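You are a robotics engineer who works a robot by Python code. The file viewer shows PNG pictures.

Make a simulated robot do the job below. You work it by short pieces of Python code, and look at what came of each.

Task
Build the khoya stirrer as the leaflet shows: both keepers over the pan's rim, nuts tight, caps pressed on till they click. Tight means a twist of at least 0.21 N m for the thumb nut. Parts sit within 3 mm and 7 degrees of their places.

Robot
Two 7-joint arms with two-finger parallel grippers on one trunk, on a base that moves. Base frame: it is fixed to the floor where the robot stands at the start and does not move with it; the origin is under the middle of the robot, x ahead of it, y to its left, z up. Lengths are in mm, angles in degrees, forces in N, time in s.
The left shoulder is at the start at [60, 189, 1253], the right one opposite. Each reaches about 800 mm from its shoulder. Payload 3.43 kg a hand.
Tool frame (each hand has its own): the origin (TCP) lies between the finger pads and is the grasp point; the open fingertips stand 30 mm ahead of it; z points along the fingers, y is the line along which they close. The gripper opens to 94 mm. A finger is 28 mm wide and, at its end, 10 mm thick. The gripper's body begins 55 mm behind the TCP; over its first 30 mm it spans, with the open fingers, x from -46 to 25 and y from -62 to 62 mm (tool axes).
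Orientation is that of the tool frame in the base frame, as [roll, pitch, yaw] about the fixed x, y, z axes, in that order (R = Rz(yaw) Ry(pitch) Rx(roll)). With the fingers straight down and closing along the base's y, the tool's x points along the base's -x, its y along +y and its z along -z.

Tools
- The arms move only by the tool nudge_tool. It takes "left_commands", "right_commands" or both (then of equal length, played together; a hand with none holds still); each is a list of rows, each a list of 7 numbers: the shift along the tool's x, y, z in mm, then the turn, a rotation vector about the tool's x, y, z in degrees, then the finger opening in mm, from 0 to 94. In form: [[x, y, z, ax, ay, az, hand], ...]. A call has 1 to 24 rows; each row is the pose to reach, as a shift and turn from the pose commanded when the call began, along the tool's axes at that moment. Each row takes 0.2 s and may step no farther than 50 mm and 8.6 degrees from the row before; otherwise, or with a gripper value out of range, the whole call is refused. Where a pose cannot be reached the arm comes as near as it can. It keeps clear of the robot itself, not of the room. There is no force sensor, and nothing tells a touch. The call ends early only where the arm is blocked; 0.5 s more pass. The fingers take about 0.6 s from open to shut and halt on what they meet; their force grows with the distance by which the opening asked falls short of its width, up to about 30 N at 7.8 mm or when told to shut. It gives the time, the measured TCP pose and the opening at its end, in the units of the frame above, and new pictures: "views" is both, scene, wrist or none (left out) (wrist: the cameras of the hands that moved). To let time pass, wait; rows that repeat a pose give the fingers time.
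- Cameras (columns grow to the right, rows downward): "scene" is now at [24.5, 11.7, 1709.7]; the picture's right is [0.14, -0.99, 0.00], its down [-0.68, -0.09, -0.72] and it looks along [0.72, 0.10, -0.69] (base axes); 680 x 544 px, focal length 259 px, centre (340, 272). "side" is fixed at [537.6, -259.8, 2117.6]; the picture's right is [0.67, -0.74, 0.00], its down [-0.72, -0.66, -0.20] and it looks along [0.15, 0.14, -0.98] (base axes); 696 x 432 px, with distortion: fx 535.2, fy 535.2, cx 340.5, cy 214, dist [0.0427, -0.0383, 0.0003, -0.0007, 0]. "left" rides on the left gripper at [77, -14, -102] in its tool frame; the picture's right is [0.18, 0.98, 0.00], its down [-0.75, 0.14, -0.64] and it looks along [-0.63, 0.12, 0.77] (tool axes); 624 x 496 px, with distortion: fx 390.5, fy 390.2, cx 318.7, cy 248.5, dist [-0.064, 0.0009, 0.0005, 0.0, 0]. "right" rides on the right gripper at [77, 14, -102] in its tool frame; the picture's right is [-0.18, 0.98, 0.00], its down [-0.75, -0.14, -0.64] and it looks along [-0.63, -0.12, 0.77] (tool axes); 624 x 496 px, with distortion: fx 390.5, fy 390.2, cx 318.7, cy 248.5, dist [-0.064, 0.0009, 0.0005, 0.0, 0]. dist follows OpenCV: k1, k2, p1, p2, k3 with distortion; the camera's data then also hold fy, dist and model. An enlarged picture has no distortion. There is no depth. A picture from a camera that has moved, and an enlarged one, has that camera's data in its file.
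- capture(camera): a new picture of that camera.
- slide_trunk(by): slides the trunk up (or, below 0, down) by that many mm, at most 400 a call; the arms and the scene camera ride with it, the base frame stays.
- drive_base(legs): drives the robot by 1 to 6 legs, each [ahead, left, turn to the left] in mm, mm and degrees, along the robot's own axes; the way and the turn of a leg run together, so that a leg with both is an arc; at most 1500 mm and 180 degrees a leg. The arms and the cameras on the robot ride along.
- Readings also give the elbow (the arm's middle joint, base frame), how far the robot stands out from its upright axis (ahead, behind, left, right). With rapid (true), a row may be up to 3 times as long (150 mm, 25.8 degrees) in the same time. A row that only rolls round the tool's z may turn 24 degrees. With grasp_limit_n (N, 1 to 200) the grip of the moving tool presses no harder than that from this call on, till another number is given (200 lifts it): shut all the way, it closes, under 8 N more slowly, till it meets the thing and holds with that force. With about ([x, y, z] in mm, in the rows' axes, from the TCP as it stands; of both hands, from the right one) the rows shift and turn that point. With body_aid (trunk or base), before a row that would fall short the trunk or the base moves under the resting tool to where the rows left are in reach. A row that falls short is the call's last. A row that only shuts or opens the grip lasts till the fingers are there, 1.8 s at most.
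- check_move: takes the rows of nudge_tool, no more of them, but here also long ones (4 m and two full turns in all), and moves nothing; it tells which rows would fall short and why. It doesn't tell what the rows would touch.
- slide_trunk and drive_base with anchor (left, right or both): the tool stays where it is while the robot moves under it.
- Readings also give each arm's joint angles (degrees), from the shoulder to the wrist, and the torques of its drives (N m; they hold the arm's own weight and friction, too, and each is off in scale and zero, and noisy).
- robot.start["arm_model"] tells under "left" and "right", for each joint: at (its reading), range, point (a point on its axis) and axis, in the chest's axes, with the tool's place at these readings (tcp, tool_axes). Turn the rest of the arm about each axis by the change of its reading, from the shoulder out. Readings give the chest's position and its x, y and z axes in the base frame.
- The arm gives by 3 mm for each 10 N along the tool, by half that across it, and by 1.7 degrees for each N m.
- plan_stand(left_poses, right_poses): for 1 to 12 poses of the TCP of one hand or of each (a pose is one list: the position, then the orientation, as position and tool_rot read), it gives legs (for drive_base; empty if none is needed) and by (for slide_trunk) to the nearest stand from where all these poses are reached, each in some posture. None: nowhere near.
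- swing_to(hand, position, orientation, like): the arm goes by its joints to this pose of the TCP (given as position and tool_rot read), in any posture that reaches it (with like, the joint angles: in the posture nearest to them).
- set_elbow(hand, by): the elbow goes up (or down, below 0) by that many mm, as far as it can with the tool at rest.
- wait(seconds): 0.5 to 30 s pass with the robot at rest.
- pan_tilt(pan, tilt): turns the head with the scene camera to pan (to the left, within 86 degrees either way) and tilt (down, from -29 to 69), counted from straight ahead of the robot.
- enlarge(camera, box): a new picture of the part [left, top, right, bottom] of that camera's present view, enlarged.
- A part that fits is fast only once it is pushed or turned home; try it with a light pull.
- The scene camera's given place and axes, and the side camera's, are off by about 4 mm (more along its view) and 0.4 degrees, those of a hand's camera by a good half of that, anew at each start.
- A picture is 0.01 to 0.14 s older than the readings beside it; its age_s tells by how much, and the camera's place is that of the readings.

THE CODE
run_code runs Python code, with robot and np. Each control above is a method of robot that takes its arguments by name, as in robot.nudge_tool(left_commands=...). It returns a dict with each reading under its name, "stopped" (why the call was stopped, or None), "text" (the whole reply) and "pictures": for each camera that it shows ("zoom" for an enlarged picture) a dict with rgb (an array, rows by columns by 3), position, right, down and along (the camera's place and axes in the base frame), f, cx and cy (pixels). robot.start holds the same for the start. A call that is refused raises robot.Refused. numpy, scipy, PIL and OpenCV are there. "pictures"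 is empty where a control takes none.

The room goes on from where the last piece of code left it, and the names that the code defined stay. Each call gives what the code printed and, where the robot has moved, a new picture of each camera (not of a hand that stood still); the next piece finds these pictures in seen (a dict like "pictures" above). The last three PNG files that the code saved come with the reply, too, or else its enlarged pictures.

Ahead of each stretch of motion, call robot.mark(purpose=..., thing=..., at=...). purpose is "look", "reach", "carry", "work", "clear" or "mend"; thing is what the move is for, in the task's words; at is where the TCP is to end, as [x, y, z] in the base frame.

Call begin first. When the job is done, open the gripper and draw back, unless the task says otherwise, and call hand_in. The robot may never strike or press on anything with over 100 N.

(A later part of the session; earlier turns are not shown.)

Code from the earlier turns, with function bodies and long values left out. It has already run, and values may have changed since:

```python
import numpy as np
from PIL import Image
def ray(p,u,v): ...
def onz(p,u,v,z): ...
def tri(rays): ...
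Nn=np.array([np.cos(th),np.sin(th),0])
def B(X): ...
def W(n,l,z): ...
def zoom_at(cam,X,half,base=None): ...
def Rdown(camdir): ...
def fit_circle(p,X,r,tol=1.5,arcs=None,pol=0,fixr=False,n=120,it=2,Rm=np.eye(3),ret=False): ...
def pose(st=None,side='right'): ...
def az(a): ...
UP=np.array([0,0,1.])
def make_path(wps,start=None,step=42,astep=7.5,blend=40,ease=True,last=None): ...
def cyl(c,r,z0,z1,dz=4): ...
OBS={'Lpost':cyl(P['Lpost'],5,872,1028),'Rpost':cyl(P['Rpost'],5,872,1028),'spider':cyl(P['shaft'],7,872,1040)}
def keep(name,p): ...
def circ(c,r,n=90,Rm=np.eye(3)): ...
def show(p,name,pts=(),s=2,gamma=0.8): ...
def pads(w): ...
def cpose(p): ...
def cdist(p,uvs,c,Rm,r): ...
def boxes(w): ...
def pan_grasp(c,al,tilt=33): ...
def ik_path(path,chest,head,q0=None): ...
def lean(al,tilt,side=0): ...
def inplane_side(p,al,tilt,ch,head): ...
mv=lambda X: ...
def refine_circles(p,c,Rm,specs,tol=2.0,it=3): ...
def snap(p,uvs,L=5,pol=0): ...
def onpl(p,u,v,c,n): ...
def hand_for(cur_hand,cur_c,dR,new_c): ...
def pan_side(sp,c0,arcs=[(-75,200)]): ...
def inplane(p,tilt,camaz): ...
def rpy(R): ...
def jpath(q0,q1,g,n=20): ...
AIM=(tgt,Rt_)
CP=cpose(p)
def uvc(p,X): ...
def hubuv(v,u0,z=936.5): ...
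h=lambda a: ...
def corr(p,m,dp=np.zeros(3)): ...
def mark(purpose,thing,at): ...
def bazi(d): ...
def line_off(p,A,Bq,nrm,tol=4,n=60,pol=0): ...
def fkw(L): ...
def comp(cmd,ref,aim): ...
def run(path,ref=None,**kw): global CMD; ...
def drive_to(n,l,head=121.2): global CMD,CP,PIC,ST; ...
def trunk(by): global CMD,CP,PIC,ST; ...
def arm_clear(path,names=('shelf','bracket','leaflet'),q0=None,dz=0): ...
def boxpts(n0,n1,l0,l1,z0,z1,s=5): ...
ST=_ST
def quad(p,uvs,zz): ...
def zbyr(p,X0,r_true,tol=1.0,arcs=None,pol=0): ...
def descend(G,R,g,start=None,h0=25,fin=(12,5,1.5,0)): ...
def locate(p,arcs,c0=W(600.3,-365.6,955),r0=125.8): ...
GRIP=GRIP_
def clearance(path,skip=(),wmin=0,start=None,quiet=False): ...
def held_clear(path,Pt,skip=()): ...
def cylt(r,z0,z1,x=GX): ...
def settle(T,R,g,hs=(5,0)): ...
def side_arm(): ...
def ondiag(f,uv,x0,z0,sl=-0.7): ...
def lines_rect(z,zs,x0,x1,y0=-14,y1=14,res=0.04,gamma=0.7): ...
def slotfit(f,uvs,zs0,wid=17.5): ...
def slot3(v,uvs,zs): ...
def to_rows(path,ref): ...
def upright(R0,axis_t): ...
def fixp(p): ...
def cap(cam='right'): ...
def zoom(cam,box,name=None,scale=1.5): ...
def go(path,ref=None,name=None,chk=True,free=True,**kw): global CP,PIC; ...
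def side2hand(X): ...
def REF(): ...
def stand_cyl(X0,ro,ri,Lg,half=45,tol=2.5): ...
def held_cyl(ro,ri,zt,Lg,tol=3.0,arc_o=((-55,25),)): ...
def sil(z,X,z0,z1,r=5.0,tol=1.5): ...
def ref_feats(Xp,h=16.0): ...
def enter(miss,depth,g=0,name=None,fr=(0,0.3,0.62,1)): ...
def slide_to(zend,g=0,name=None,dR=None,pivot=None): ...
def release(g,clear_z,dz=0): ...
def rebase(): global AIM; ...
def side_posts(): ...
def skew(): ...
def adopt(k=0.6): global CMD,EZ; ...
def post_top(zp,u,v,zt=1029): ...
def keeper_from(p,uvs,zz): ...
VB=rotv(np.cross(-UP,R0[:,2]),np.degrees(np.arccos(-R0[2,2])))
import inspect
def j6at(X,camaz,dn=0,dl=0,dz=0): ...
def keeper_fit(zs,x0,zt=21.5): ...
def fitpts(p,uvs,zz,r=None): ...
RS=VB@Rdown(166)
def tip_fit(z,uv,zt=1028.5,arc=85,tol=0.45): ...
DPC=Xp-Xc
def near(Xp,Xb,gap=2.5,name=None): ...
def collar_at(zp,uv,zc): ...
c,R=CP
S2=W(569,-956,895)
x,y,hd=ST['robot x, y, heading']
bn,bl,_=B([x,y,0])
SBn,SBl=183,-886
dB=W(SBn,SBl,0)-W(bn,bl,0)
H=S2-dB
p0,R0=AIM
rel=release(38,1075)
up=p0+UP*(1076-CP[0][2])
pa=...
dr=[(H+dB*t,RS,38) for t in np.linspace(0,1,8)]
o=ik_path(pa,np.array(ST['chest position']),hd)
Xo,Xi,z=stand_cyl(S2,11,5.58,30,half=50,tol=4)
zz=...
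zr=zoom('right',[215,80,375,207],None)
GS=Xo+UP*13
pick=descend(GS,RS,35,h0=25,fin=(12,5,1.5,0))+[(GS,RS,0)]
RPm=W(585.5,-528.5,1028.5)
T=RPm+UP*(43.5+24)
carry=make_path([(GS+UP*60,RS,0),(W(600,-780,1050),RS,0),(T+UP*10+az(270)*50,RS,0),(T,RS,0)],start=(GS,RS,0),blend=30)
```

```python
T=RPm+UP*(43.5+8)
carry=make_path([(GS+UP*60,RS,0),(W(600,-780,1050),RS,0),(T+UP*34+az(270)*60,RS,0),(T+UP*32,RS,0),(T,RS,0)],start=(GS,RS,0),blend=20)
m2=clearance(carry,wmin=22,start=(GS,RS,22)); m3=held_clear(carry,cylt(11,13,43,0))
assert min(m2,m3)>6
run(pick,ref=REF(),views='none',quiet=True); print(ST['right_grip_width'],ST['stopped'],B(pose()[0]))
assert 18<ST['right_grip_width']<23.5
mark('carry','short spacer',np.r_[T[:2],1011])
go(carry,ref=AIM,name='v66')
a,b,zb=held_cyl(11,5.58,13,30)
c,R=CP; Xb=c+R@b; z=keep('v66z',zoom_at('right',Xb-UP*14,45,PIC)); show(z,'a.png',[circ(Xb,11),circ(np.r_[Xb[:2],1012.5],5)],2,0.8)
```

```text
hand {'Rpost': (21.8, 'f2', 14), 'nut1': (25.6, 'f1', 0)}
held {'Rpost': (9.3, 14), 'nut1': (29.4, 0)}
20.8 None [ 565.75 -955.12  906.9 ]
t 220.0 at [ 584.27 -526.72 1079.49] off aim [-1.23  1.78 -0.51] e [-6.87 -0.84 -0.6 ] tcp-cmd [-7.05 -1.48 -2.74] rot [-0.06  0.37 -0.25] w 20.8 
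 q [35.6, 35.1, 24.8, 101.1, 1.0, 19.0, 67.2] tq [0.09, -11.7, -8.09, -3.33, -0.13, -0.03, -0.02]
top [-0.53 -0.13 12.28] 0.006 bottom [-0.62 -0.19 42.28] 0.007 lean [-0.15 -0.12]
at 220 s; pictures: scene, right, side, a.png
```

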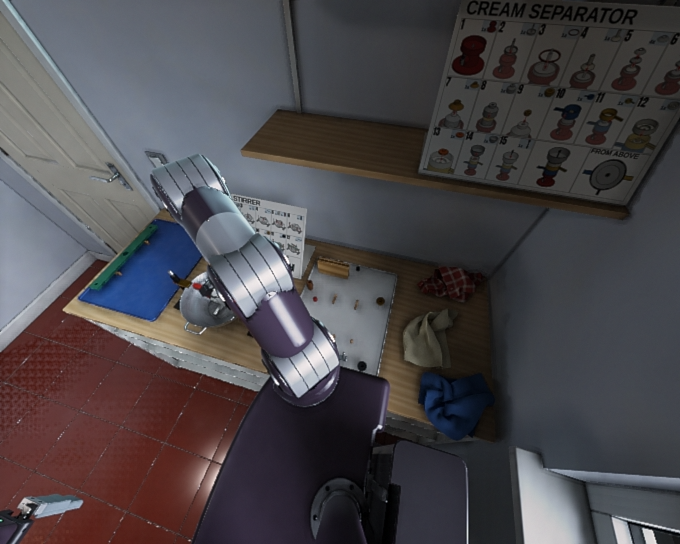

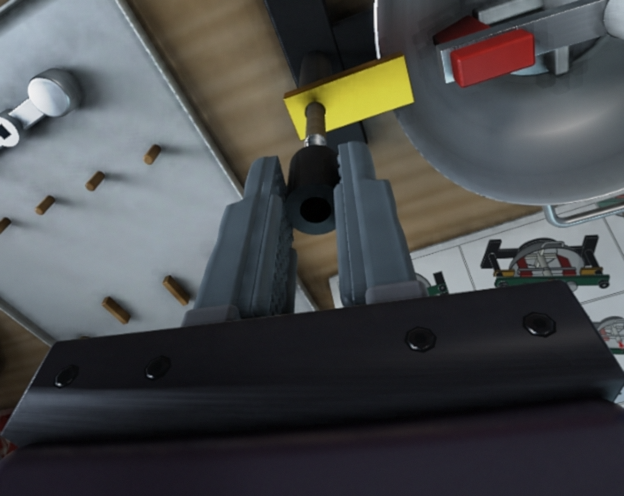

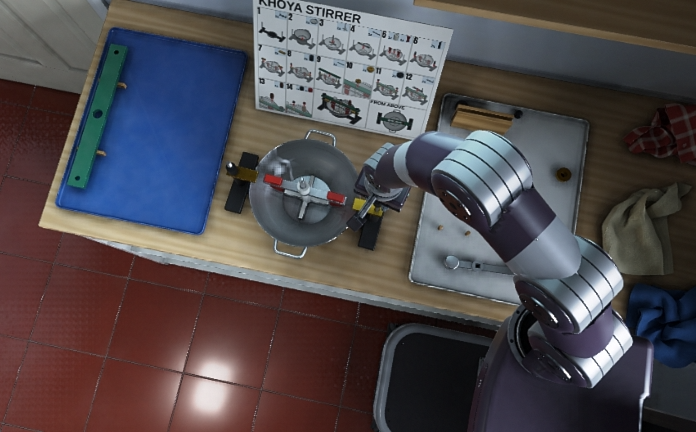

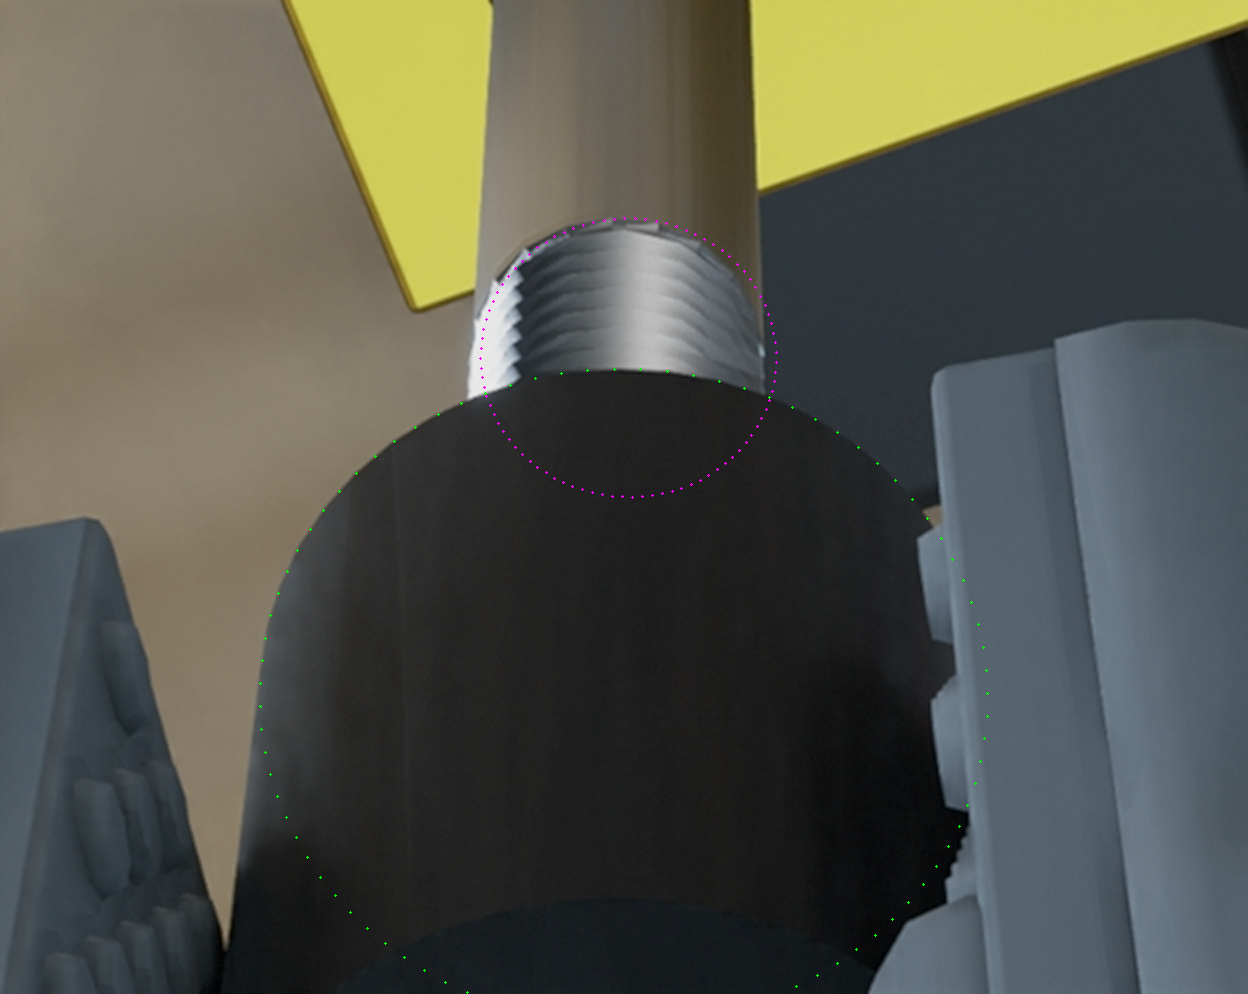

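```python
Xc,e1,e2,zp=collar_at(z,(620,222),1012.5); miss=Xc+DPC-Xb; print('collar',B(Xc),'miss',B(miss),e1,e2)
assert np.linalg.norm(miss[:2])<1.5
lag,dt=enter(miss,16,name='v67',fr=(0.2,0.45,0.72,1))
if lag<2.2 and dt[0]<1.5:
    lag=slide_to(967.5+42.3-0.4,name='v68')
c,R=CP; z=zoom_at('right',c+R@np.array([0,0,15]),110,PIC); show(z,'a.png',[],2,0.7)
```

```text
collar [ 584.89 -527.43 1012.5 ] miss [ 0.44 -0.66 -8.71] 0.04259609918657148 0.1373428643058278
t 221.2 at [ 586.67 -527.78 1063.63] off aim [ 1.97 -0.4   0.14] e [-4.91 -1.24 -0.32] tcp-cmd [-7.98 -0.28 -1.04] rot [-0.13  0.45 -0.37] w 20.8 
 q [35.7, 37.3, 25.6, 99.9, 1.0, 17.3, 67.0] tq [0.1, -11.88, -7.91, -3.1, -0.02, -0.08, -0.06]
lag -0.8 dtq [-0.18  0.18  0.23]
t 222.7 at [ 586.02 -525.87 1009.44] off aim [1.31 1.51 0.18] e [-5.56  0.66 -0.23] tcp-cmd [-8.42  1.5   1.39] rot [-0.03  0.27 -0.35] w 20.8 
 q [35.5, 45.6, 27.6, 94.4, 1.3, 12.4, 66.9] tq [0.0, -12.27, -7.47, -2.04, -0.02, 0.01, -0.03]
lag 0.0
at 223 s; pictures: scene, right, side, a.png
```

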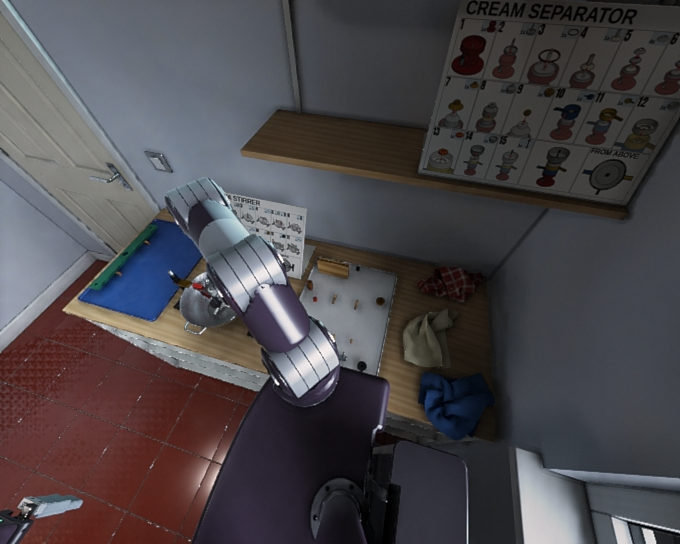

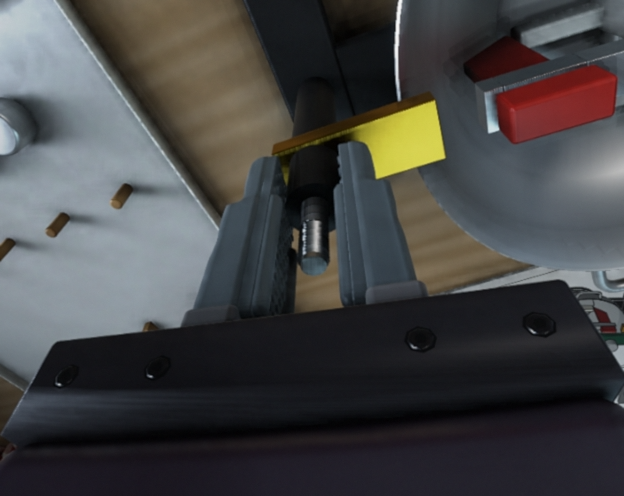

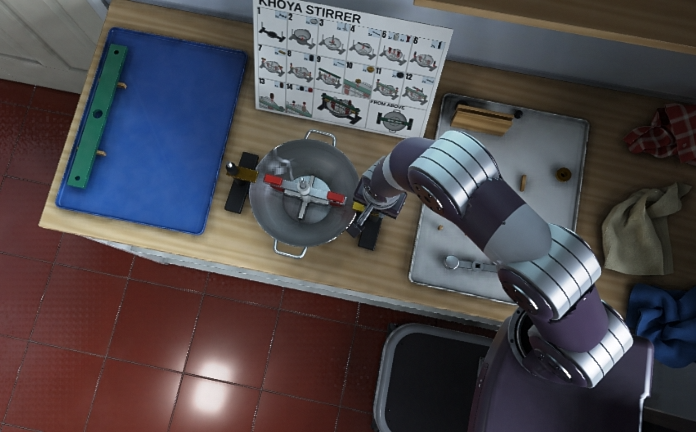

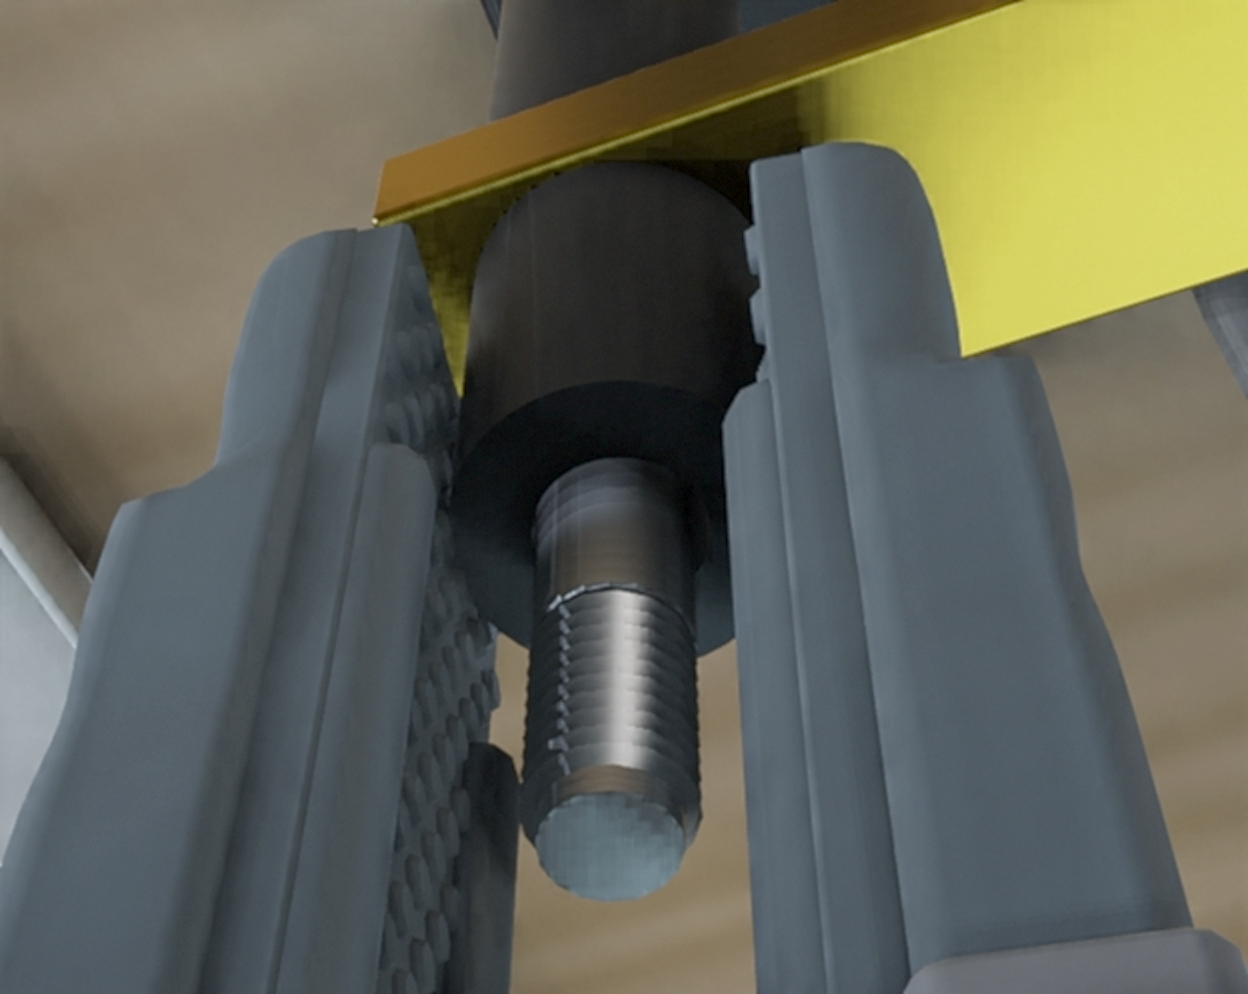

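```python
OBS['shortR']=cyl(c,11,967.5,997.5)
sb=cap('side')
zs_=[zoom_at('side',W(n,174,885),26,sb) for n in (871,706,541)]
ims=[show(q,None,[],1,0.7) for q in zs_]; Image.fromarray(np.vstack(ims)).save('a.png')
z=zoom_at('side',W(706,174,885),125,sb); show(z,'b.png',[],2,0.8)
```

```text
at 223 s; pictures: a.png, b.png
```

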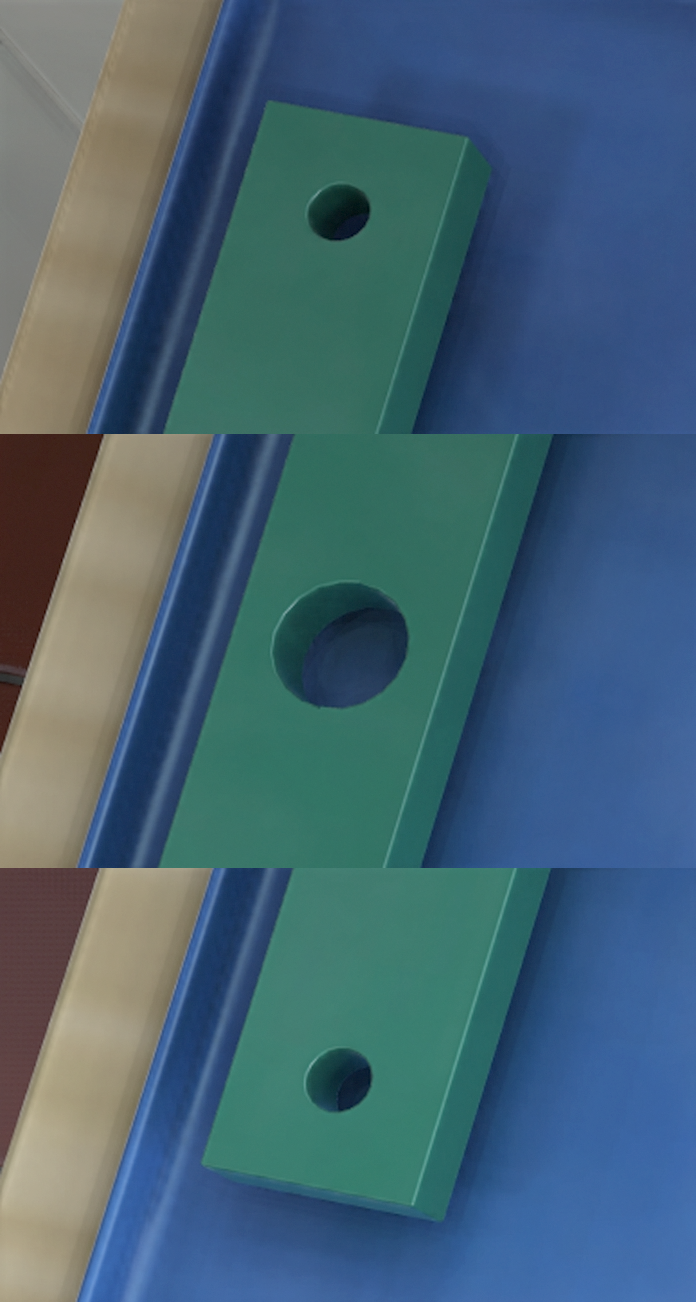

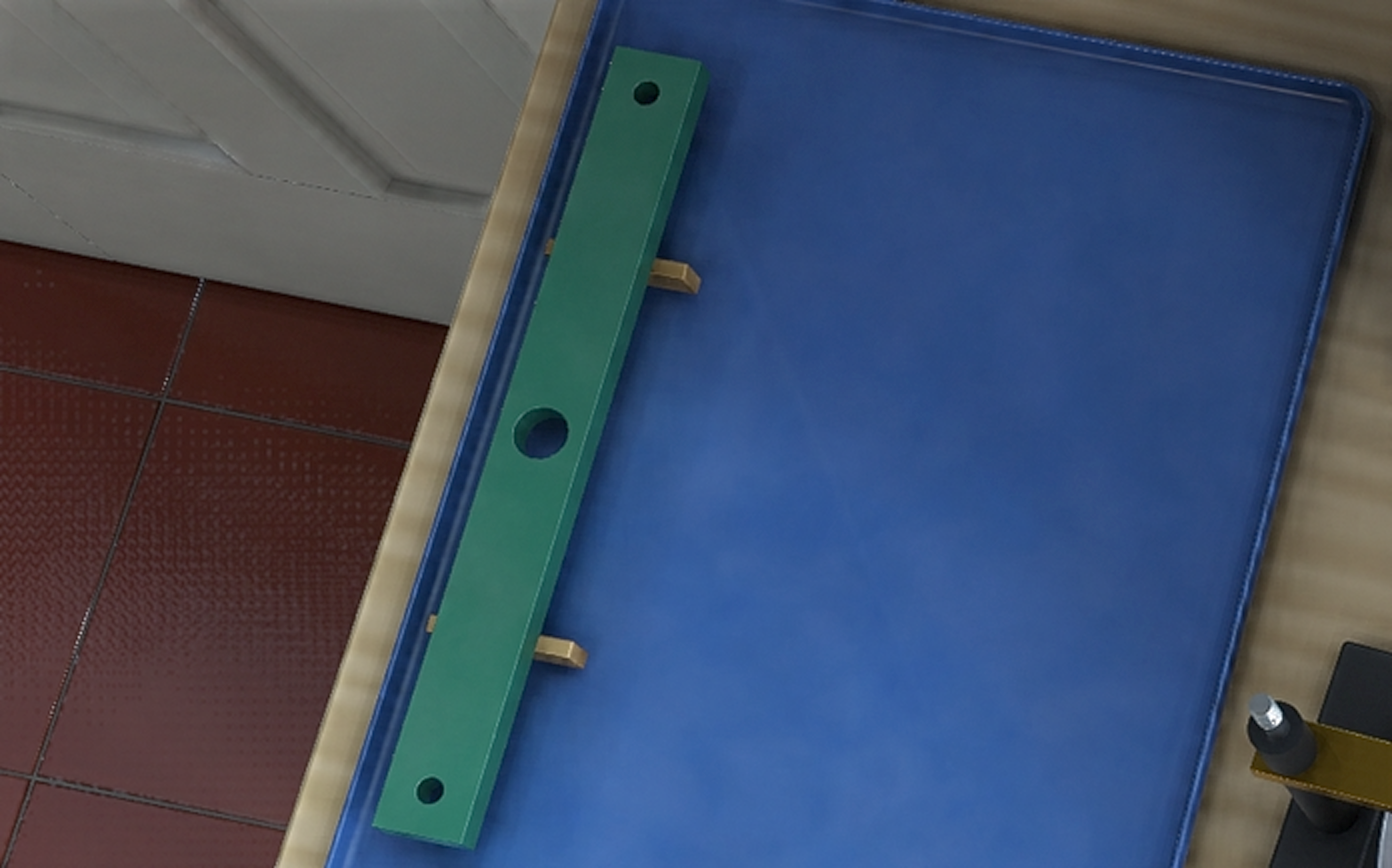

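```python
cs=[(338,212),(340,643-434),(338,1080-868)]; HB=[]
for q,uv,r0 in zip(zs_,cs,(5.9,12,5.9)):
    X,r,e=fit_circle(q,onz(q,*uv,888),r0,0.8,it=3); HB.append(X); print(B(X),round(r,2),round(e,3))
L_=np.linalg.norm(HB[0]-HB[2]); o_=sb['position']; print(L_,'z for 330:',o_[2]-(o_[2]-888)*330/L_)
a=onz(zs_[2],203,1163-868,888); b_=onz(zs_[2],412,1205-868,888); print('w',np.linalg.norm(a-b_),'end',(HB[2]-(a+b_)/2)@Nn,'thick',888-tri([ray(zs_[2],443,1221-868),(b_,UP)])[0][2])
BG=side2hand(HB[1]); print('bridge centre',B(BG))
x,y,hd=ST['robot x, y, heading']; bn,bl,_=B([x,y,0]); SCn,SCl=181,-250; dB=W(SCn,SCl,0)-W(bn,bl,0)
RB=VB@Rdown(180); H=BG-dB; H[2]=1045
p0,R0=AIM; rel=release(40,1075); up=p0+UP*(1076-CP[0][2])
pa=rel+make_path([(up,RS,44),(H+UP*25+az(200)*50,RB,54),(H,RB,56)],start=rel[-1],blend=22)
m=clearance(pa[1:],start=(*CP,40)); arm_clear(pa); print(len(pa),B(H))
dr=[(H+dB*t,RB,56) for t in np.linspace(0,1,24)]; clearance(dr,start=dr[0])
o=ik_path(pa,np.array(ST['chest position']),hd)
o2=ik_path([(BG+UP*zz,RB,0) for zz in (160,100,50,15)],np.array(ST['chest position'])+dB,hd,o[-1][0]); print([(q.round(),round(e,1)) for q,e in o2])
```

```text
[870.81 173.29 888.  ] 5.79 0.01
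[705.79 173.64 888.  ] 11.99 0.015
[540.76 174.26 888.  ] 5.87 0.015
330.048427423456 z for 330: 888.180417038634
w 38.98931195232579 end 19.616714762500827 thick 11.864539415614331
bridge centre [707.22 174.64 884.  ]
hand {'Rpost': (11.2, 'f2', 3), 'pan': (29.0, 'f1', 0), 'longR': (27.6, 'f2', 0), 'keepR': (14.7, 'f1', 0), 'shortR': (7.3, 'f1', 1)}
arm {'shelf': (104, 8), 'bracket': (149, 8), 'leaflet': (176, 8)} ik err 0.0 q end [43. 60. 12. 69. -0. 38. 47.] j6 12.0 38.0 j7 47.0 69.0
9 [ 707.   -463.46 1045.  ]
hand {}
[(array([43., 61., 12., 69., -0., 38., 47.]), np.float64(0.0)), (array([43., 70., 12., 63., -0., 35., 47.]), np.float64(0.0)), (array([43., 79., 11., 56., -0., 34., 47.]), np.float64(0.0)), (array([43., 87.,  9., 50., -0., 34., 47.]), np.float64(0.0))]
at 223 s; pictures: none, as the robot has not moved
```

```python
mark('reach','bridge',np.r_[BG[:2],902])
go(pa,ref=AIM,name='v69')
drive_to(SCn,SCl,121.3)
z=keep('v70z',zoom_at('right',np.r_[BG[:2],888],120,PIC)); show(z,'a.png',[circ(np.r_[BG[:2],888],12)],2,0.8)
zz=zoom_at('side',W(600,-365,960),105); show(zz,'b.png',[],2)
```

```text
t 225.4 at [ 708.23 -462.61 1045.21] off aim [1.22 0.86 0.21] e [-5.64  0.02 -0.18] tcp-cmd [-5.96 -0.82 -0.65] rot [-0.21  0.25 -0.5 ] w 56.0 
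 q [43.0, 59.9, 13.3, 68.5, 0.5, 38.2, 46.3] tq [0.31, -14.59, -9.95, -5.77, -0.04, -0.06, -0.08]
drive None  [ 183.25 -248.35    0.  ] 121.1 stands out [479.0, 246.0, 258.0, 581.0]
hand [ 713.86  173.6  1044.82]
at 230 s; pictures: scene, right, left, side, a.png, b.png
```

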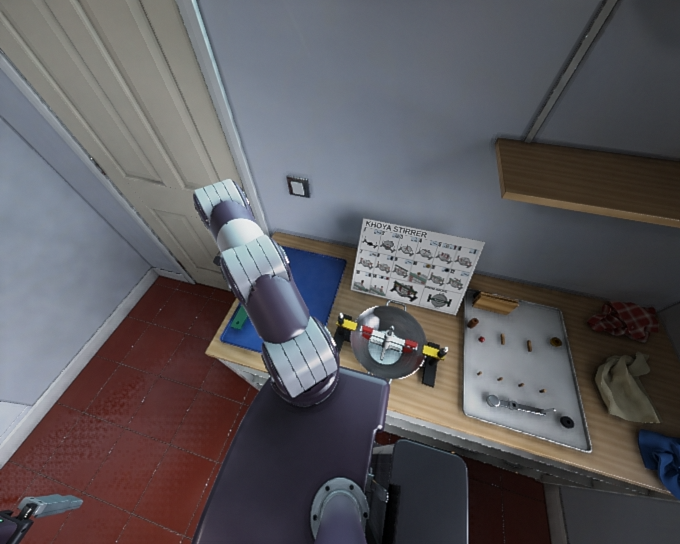

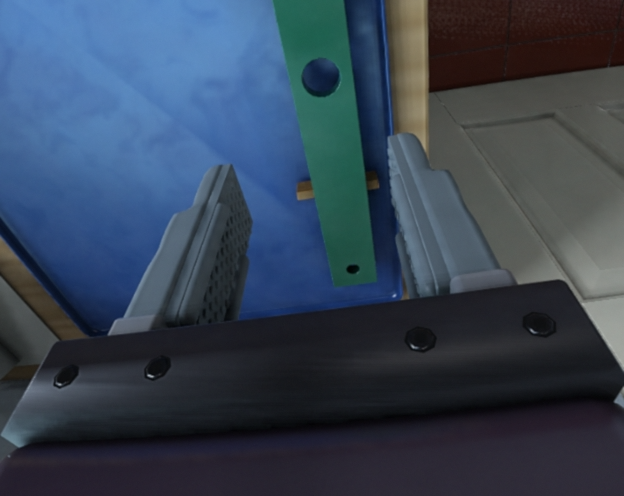

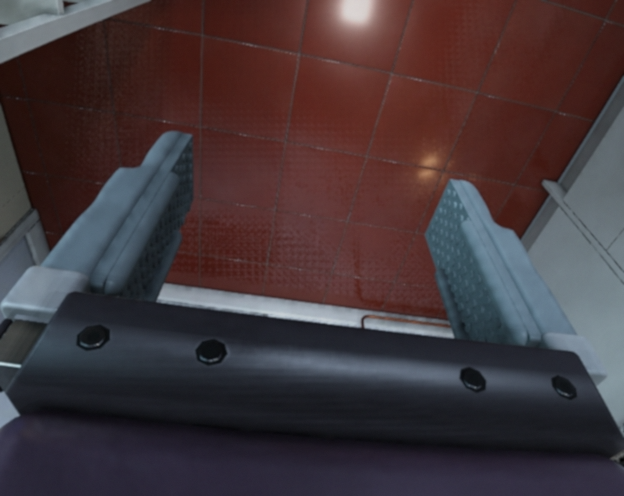

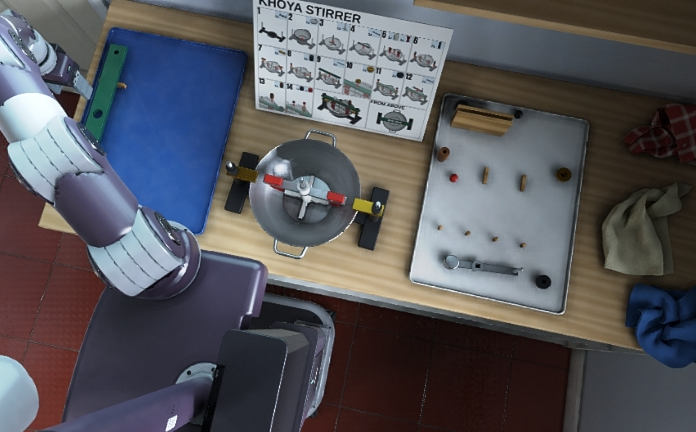

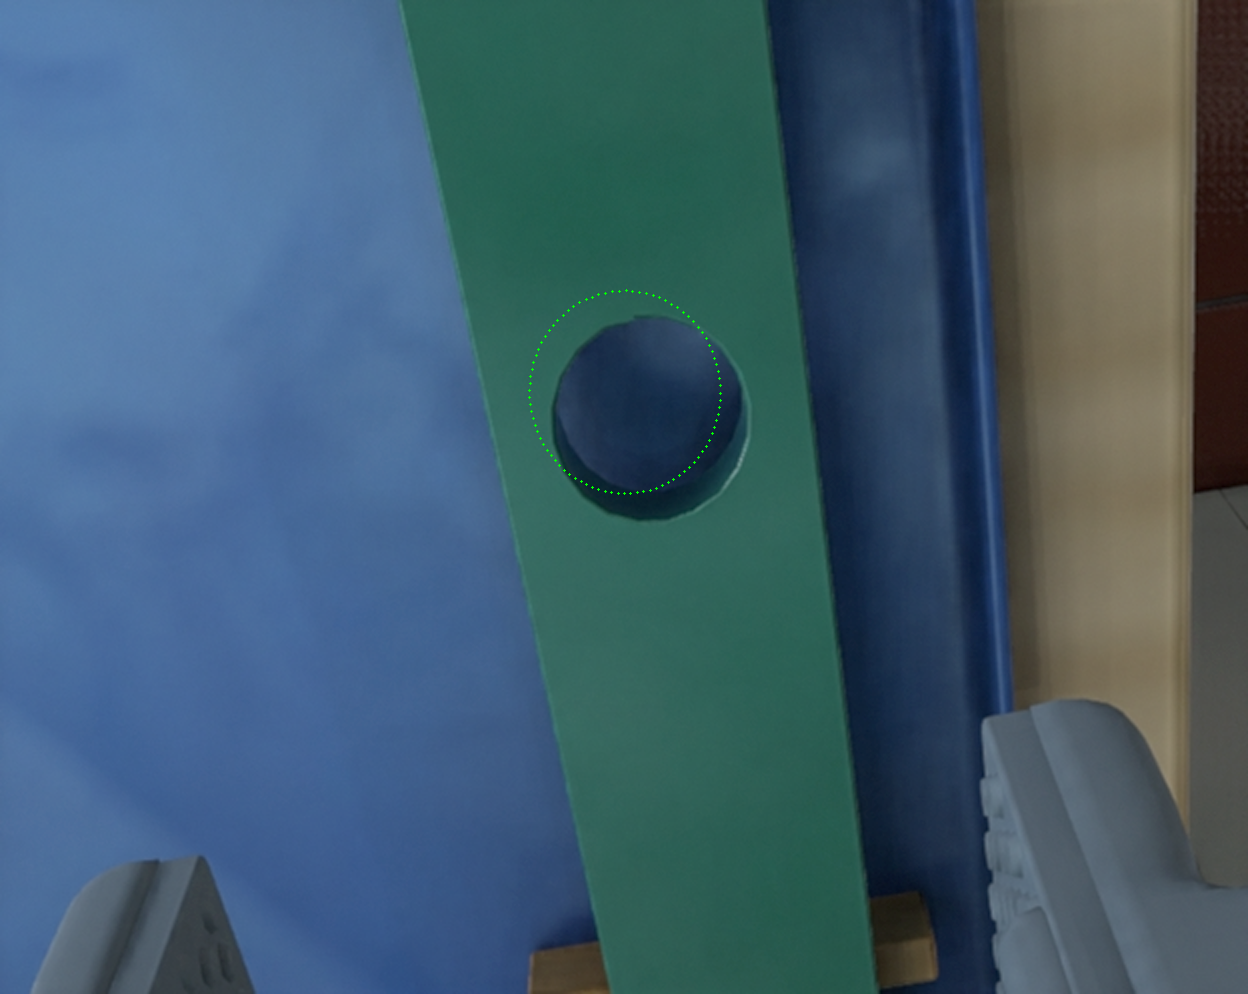

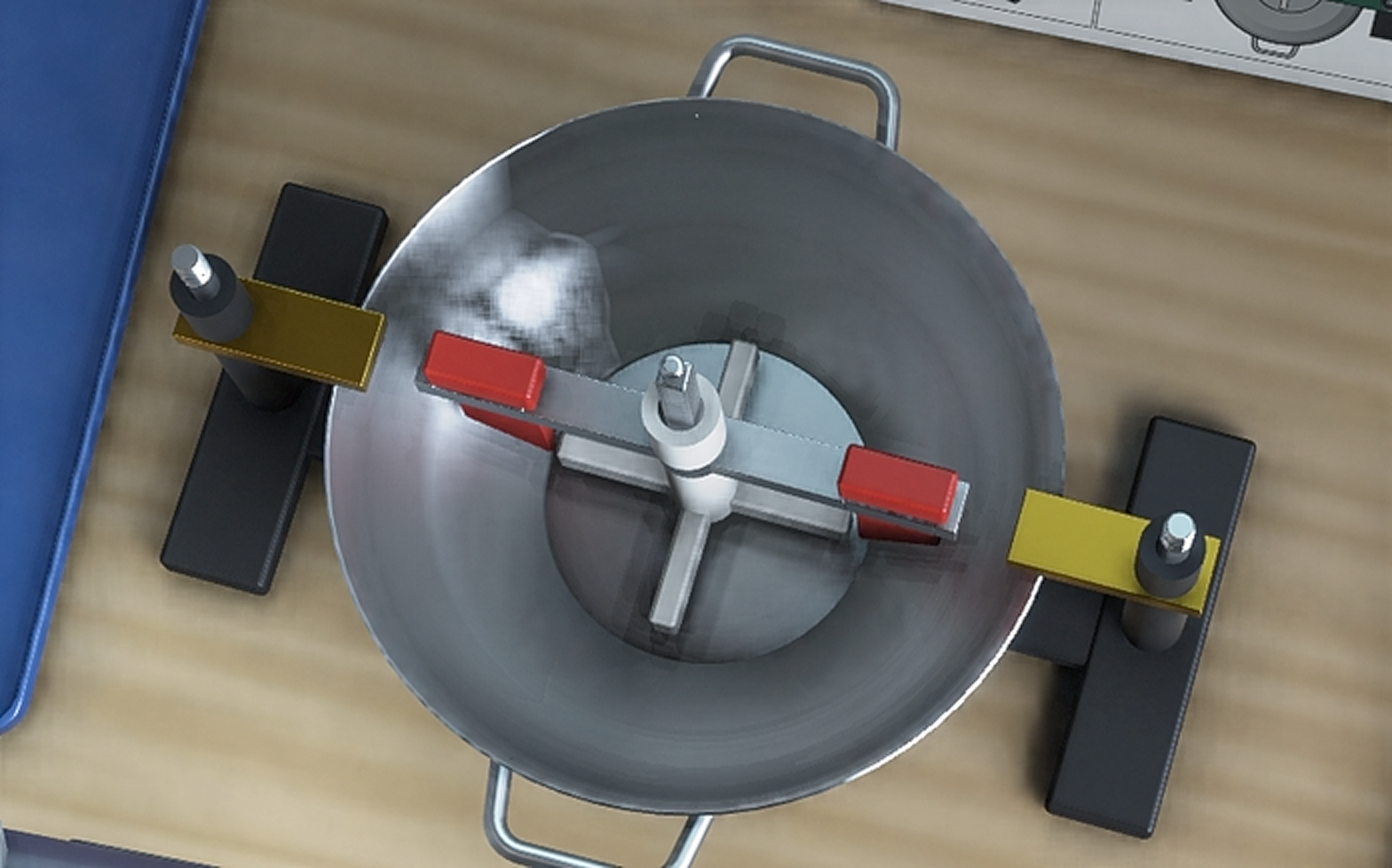

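```python
zc=zoom_at('right',onz(z,*h((651,418)),888),50,PIC); Xc,rc,e=fit_circle(zc,onz(z,*h((651,418)),888),12,1.0,it=3); print('centre',B(Xc),rc,e)
ze=zoom_at('right',onz(PIC,352,269,888),50,PIC); Xe,re_,e=fit_circle(ze,onz(PIC,352,269,888),5.85,1.5,it=3); print('end',B(Xe),re_,e,np.linalg.norm(Xe-Xc),bazi(Xe-Xc))
o_=PIC['position']; k=165/np.linalg.norm(Xe-Xc); print('by spacing',B(o_+(Xc-o_)*k))
u=(Xe-Xc)/np.linalg.norm(Xe-Xc); s=np.cross(UP,u)
for sg in (1,-1): print('edge',line_off(z,Xc-u*40+s*20*sg,Xc+u*60+s*20*sg,s*sg,2))
for zz_ in (868,874,880): print('rim',zz_,[(B(onz(z,*h(uv),zz_))-B(Xc)).round(1) for uv in ((938,400),(965,400),(994,400))])
sb=cap('side')
SP=[onz(zz,*h(uv),1032.5) for uv in ((186,257),(1180,527))]+[onz(zz,*h((672,363)),1049)]
ZP=[zoom_at('side',X-UP*12,14,sb) for X in SP]
Image.fromarray(np.vstack([show(q,None,[],1,0.7) for q in ZP])).save('a.png')
```

```text
centre [710.96 177.18 888.  ] 12.44785522328478 0.06912767926913865
end [879.3  176.12 888.  ] 5.836454700405664 0.035967365710180665 168.34042744912412 -0.3600507898475204
by spacing [709.52 177.4  893.13]
edge (np.float64(0.24794276842627144), np.float64(0.0051083077484013585), 0.13681815126132452)
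edge (np.float64(0.19130113152943942), np.float64(0.7120996481797173), 0.08461377231545164)
rim 868 [array([ 10. ,  38.1, -20. ]), array([ 10.7,  41.7, -20. ]), array([ 11.4,  45.6, -20. ])]
rim 874 [array([  8.2,  37.5, -14. ]), array([  8.9,  41. , -14. ]), array([  9.6,  44.8, -14. ])]
rim 880 [array([ 6.5, 36.9, -8. ]), array([ 7.1, 40.4, -8. ]), array([ 7.8, 44.1, -8. ])]
at 230 s; pictures: a.png
```

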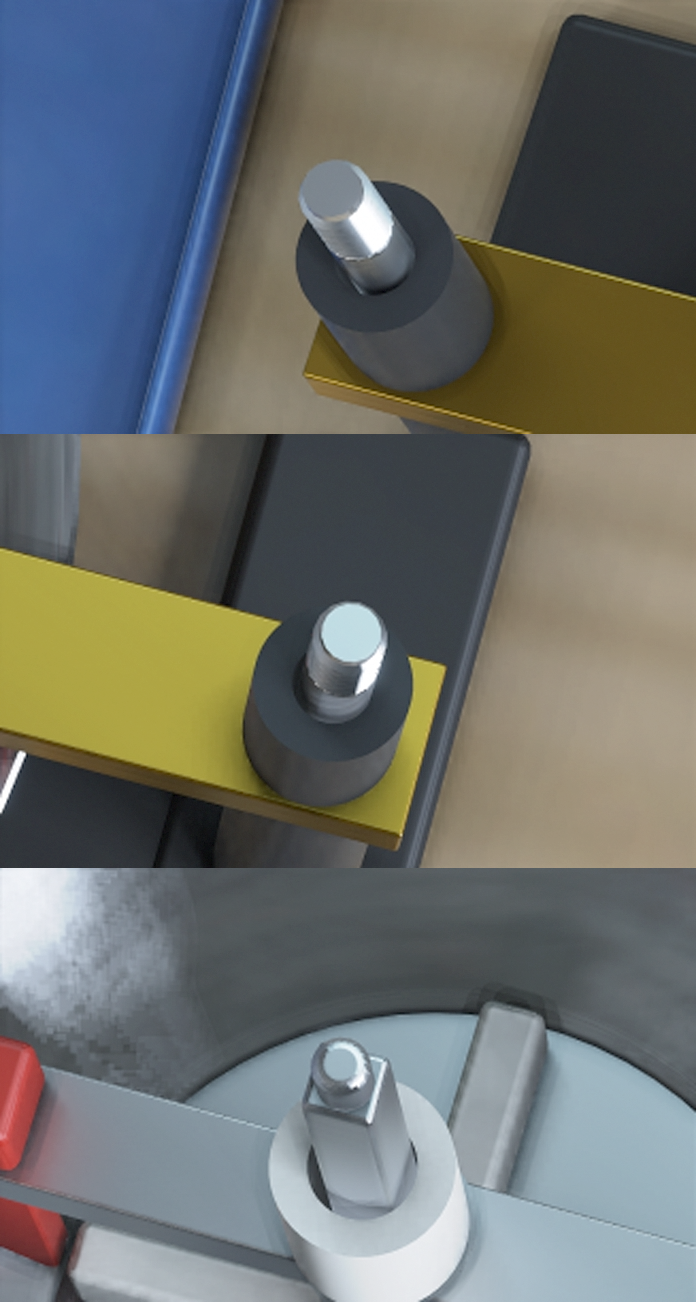

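```python
q=zs_[1]; us=(HB[0]-HB[2])/330; ss=np.cross(UP,us)
for sg in (1,-1): print('side edge',line_off(q,HB[1]-us*28+ss*20*sg,HB[1]+us*28+ss*20*sg,ss*sg,1.2))
zc=zoom_at('right',Xc,55,PIC)
for sg in (1,-1): print('hand edge',line_off(zc,Xc-u*22+s*20.2*sg,Xc+u*22+s*20.2*sg,s*sg,1.0))
show(zc,'a.png',[circ(Xc,rc)],2,0.7)
show(q,'b.png',[circ(HB[1],12),np.array([HB[1]+us*t+ss*20*sg for t in range(-28,29,2) for sg in (1,-1)])],2,0.7)
```

```text
side edge (np.float64(-0.168816881189329), np.float64(-0.004604421736771626), 0.02816377220006777)
side edge (np.float64(-0.08878784875942487), np.float64(0.02430611426740925), 0.022793113304075338)
hand edge (np.float64(0.12385158159817283), np.float64(0.023712262129187332), 0.2606286248339336)
hand edge (np.float64(-0.11183088819489957), np.float64(0.37913845260402684), 0.2009065542027001)
at 230 s; pictures: a.png, b.png
```

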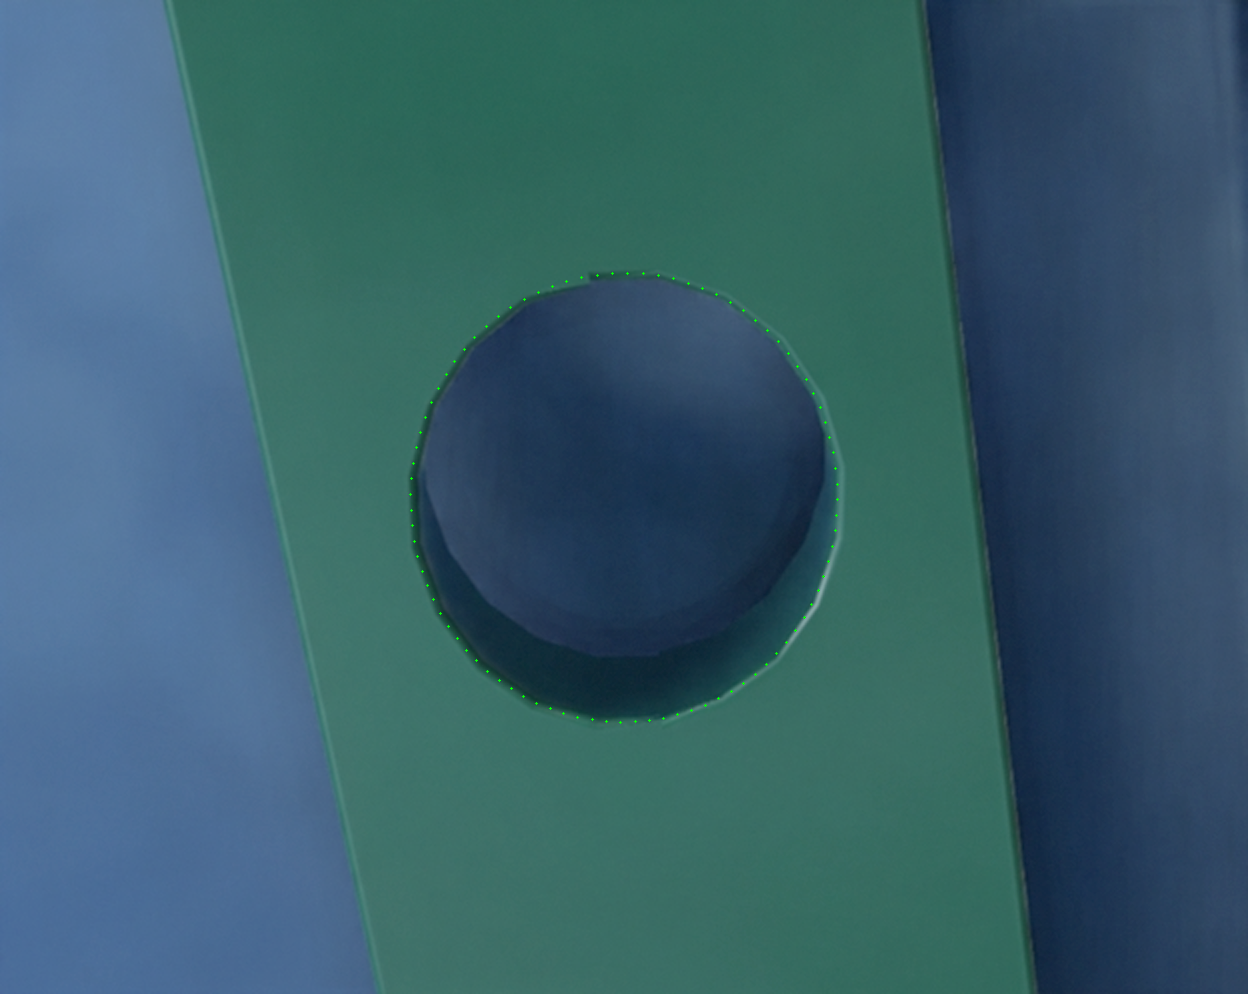

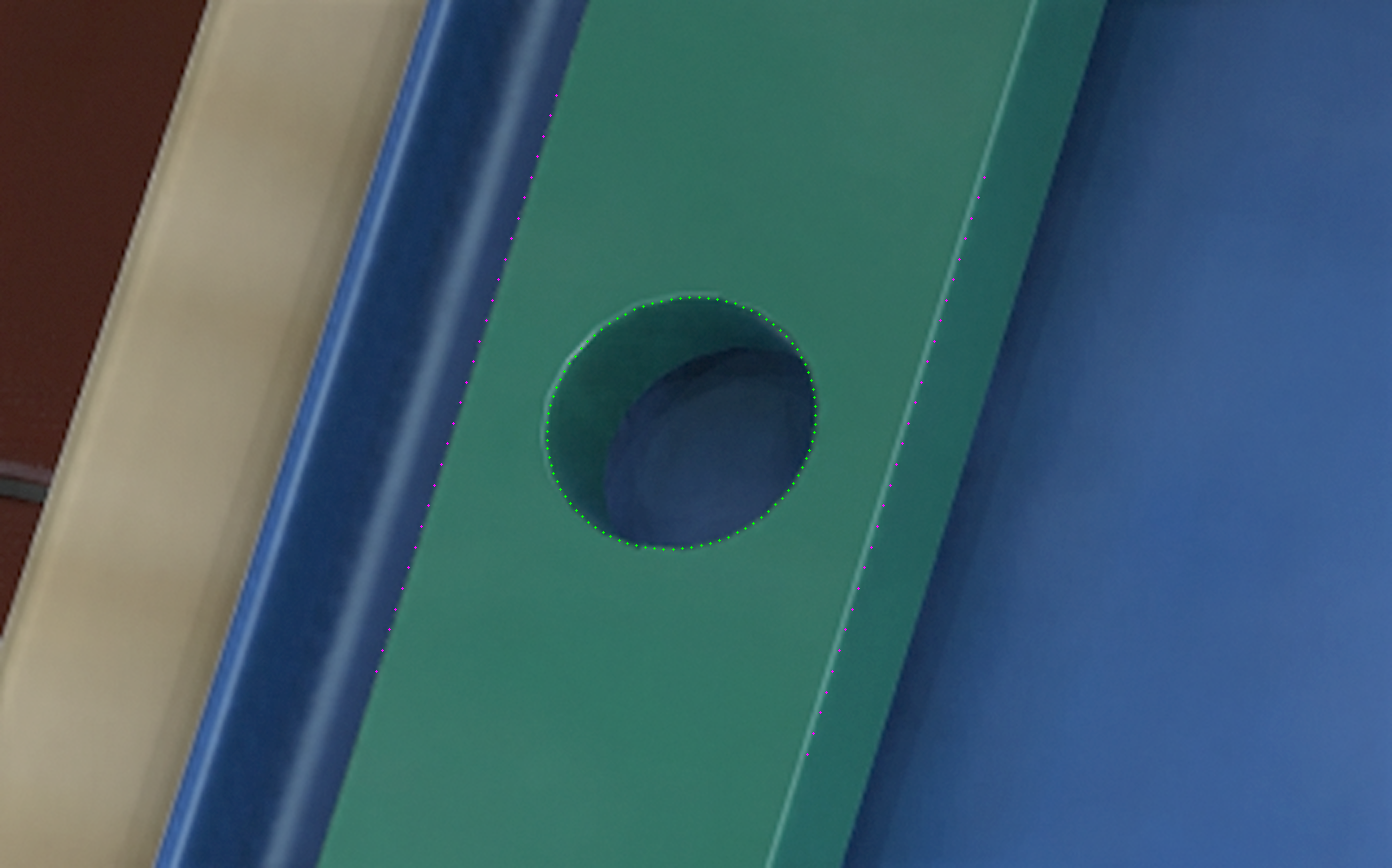

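```python
TIPS=[]
for q,uv,zt,r0 in zip(ZP,((332,193),(352,634-434),(340,1063-868)),(1032.5,1032.5,1049),(3.95,3.95,2.6)):
    X,r,e=fit_circle(q,onz(q,*uv,zt),r0,0.4,it=3); TIPS.append(X); print(B(X),round(r,2),round(e,3))
print('spacing',np.linalg.norm(TIPS[0]-TIPS[1]),'az',bazi(TIPS[0]-TIPS[1]),'shaft off',B(TIPS[2]-(TIPS[0]+TIPS[1])/2))
# spacer top rings give the height scale
for q,X in zip(ZP[:2],TIPS):
    Xs,r,e=fit_circle(q,X-UP*31,11,1.0,it=3); print('ring',B(Xs),r,e)
Xw,r,e=fit_circle(ZP[2],onz(ZP[2],362,1168-868,1001),13,1.5,it=3); print('white',B(Xw),r,e)
BG=W(709.5,177.4,893); RB=VB@Rdown(179.75); GB=BG+UP*13
pa=make_path([(GB+UP*70,RB,54),(GB+UP*24,RB,53)],start=(*REF(),GRIP),blend=20)
go(pa,ref=REF(),name='v71')
c,R=CP; z=keep('v71z',zoom_at('right',BG,110,PIC)); show(z,'a.png',[circ(BG,12)],2,0.8)
```

```text
[ 608.47 -203.39 1032.5 ] 4.02 0.0
[ 583.75 -529.63 1032.5 ] 3.96 0.001
[ 599.89 -364.8  1049.  ] 2.61 0.001
spacing 327.1745455650298 az 85.66652847652169 shaft off [ 3.78  1.71 16.5 ]
ring [ 608.68 -202.61 1001.5 ] 10.896199985446115 0.02599783474684081
ring [ 583.68 -529.24 1001.5 ] 10.909813499829161 0.029529968983105448
white [ 598.23 -364.44 1001.  ] 12.880056538183856 0.023063057766654183
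t 231.1 at [707.57 177.46 931.55] off aim [-1.93  0.06  1.55] e [-7.57  0.11  2.92] tcp-cmd [-8.84 -0.45  3.17] rot [-0.15  0.42 -0.42] w 53.1 
 q [42.1, 78.7, 12.4, 54.6, 0.5, 34.5, 47.2] tq [-0.04, -15.84, -9.22, -4.7, -0.04, -0.06, -0.08]
at 231 s; pictures: scene, right, side, a.png
```

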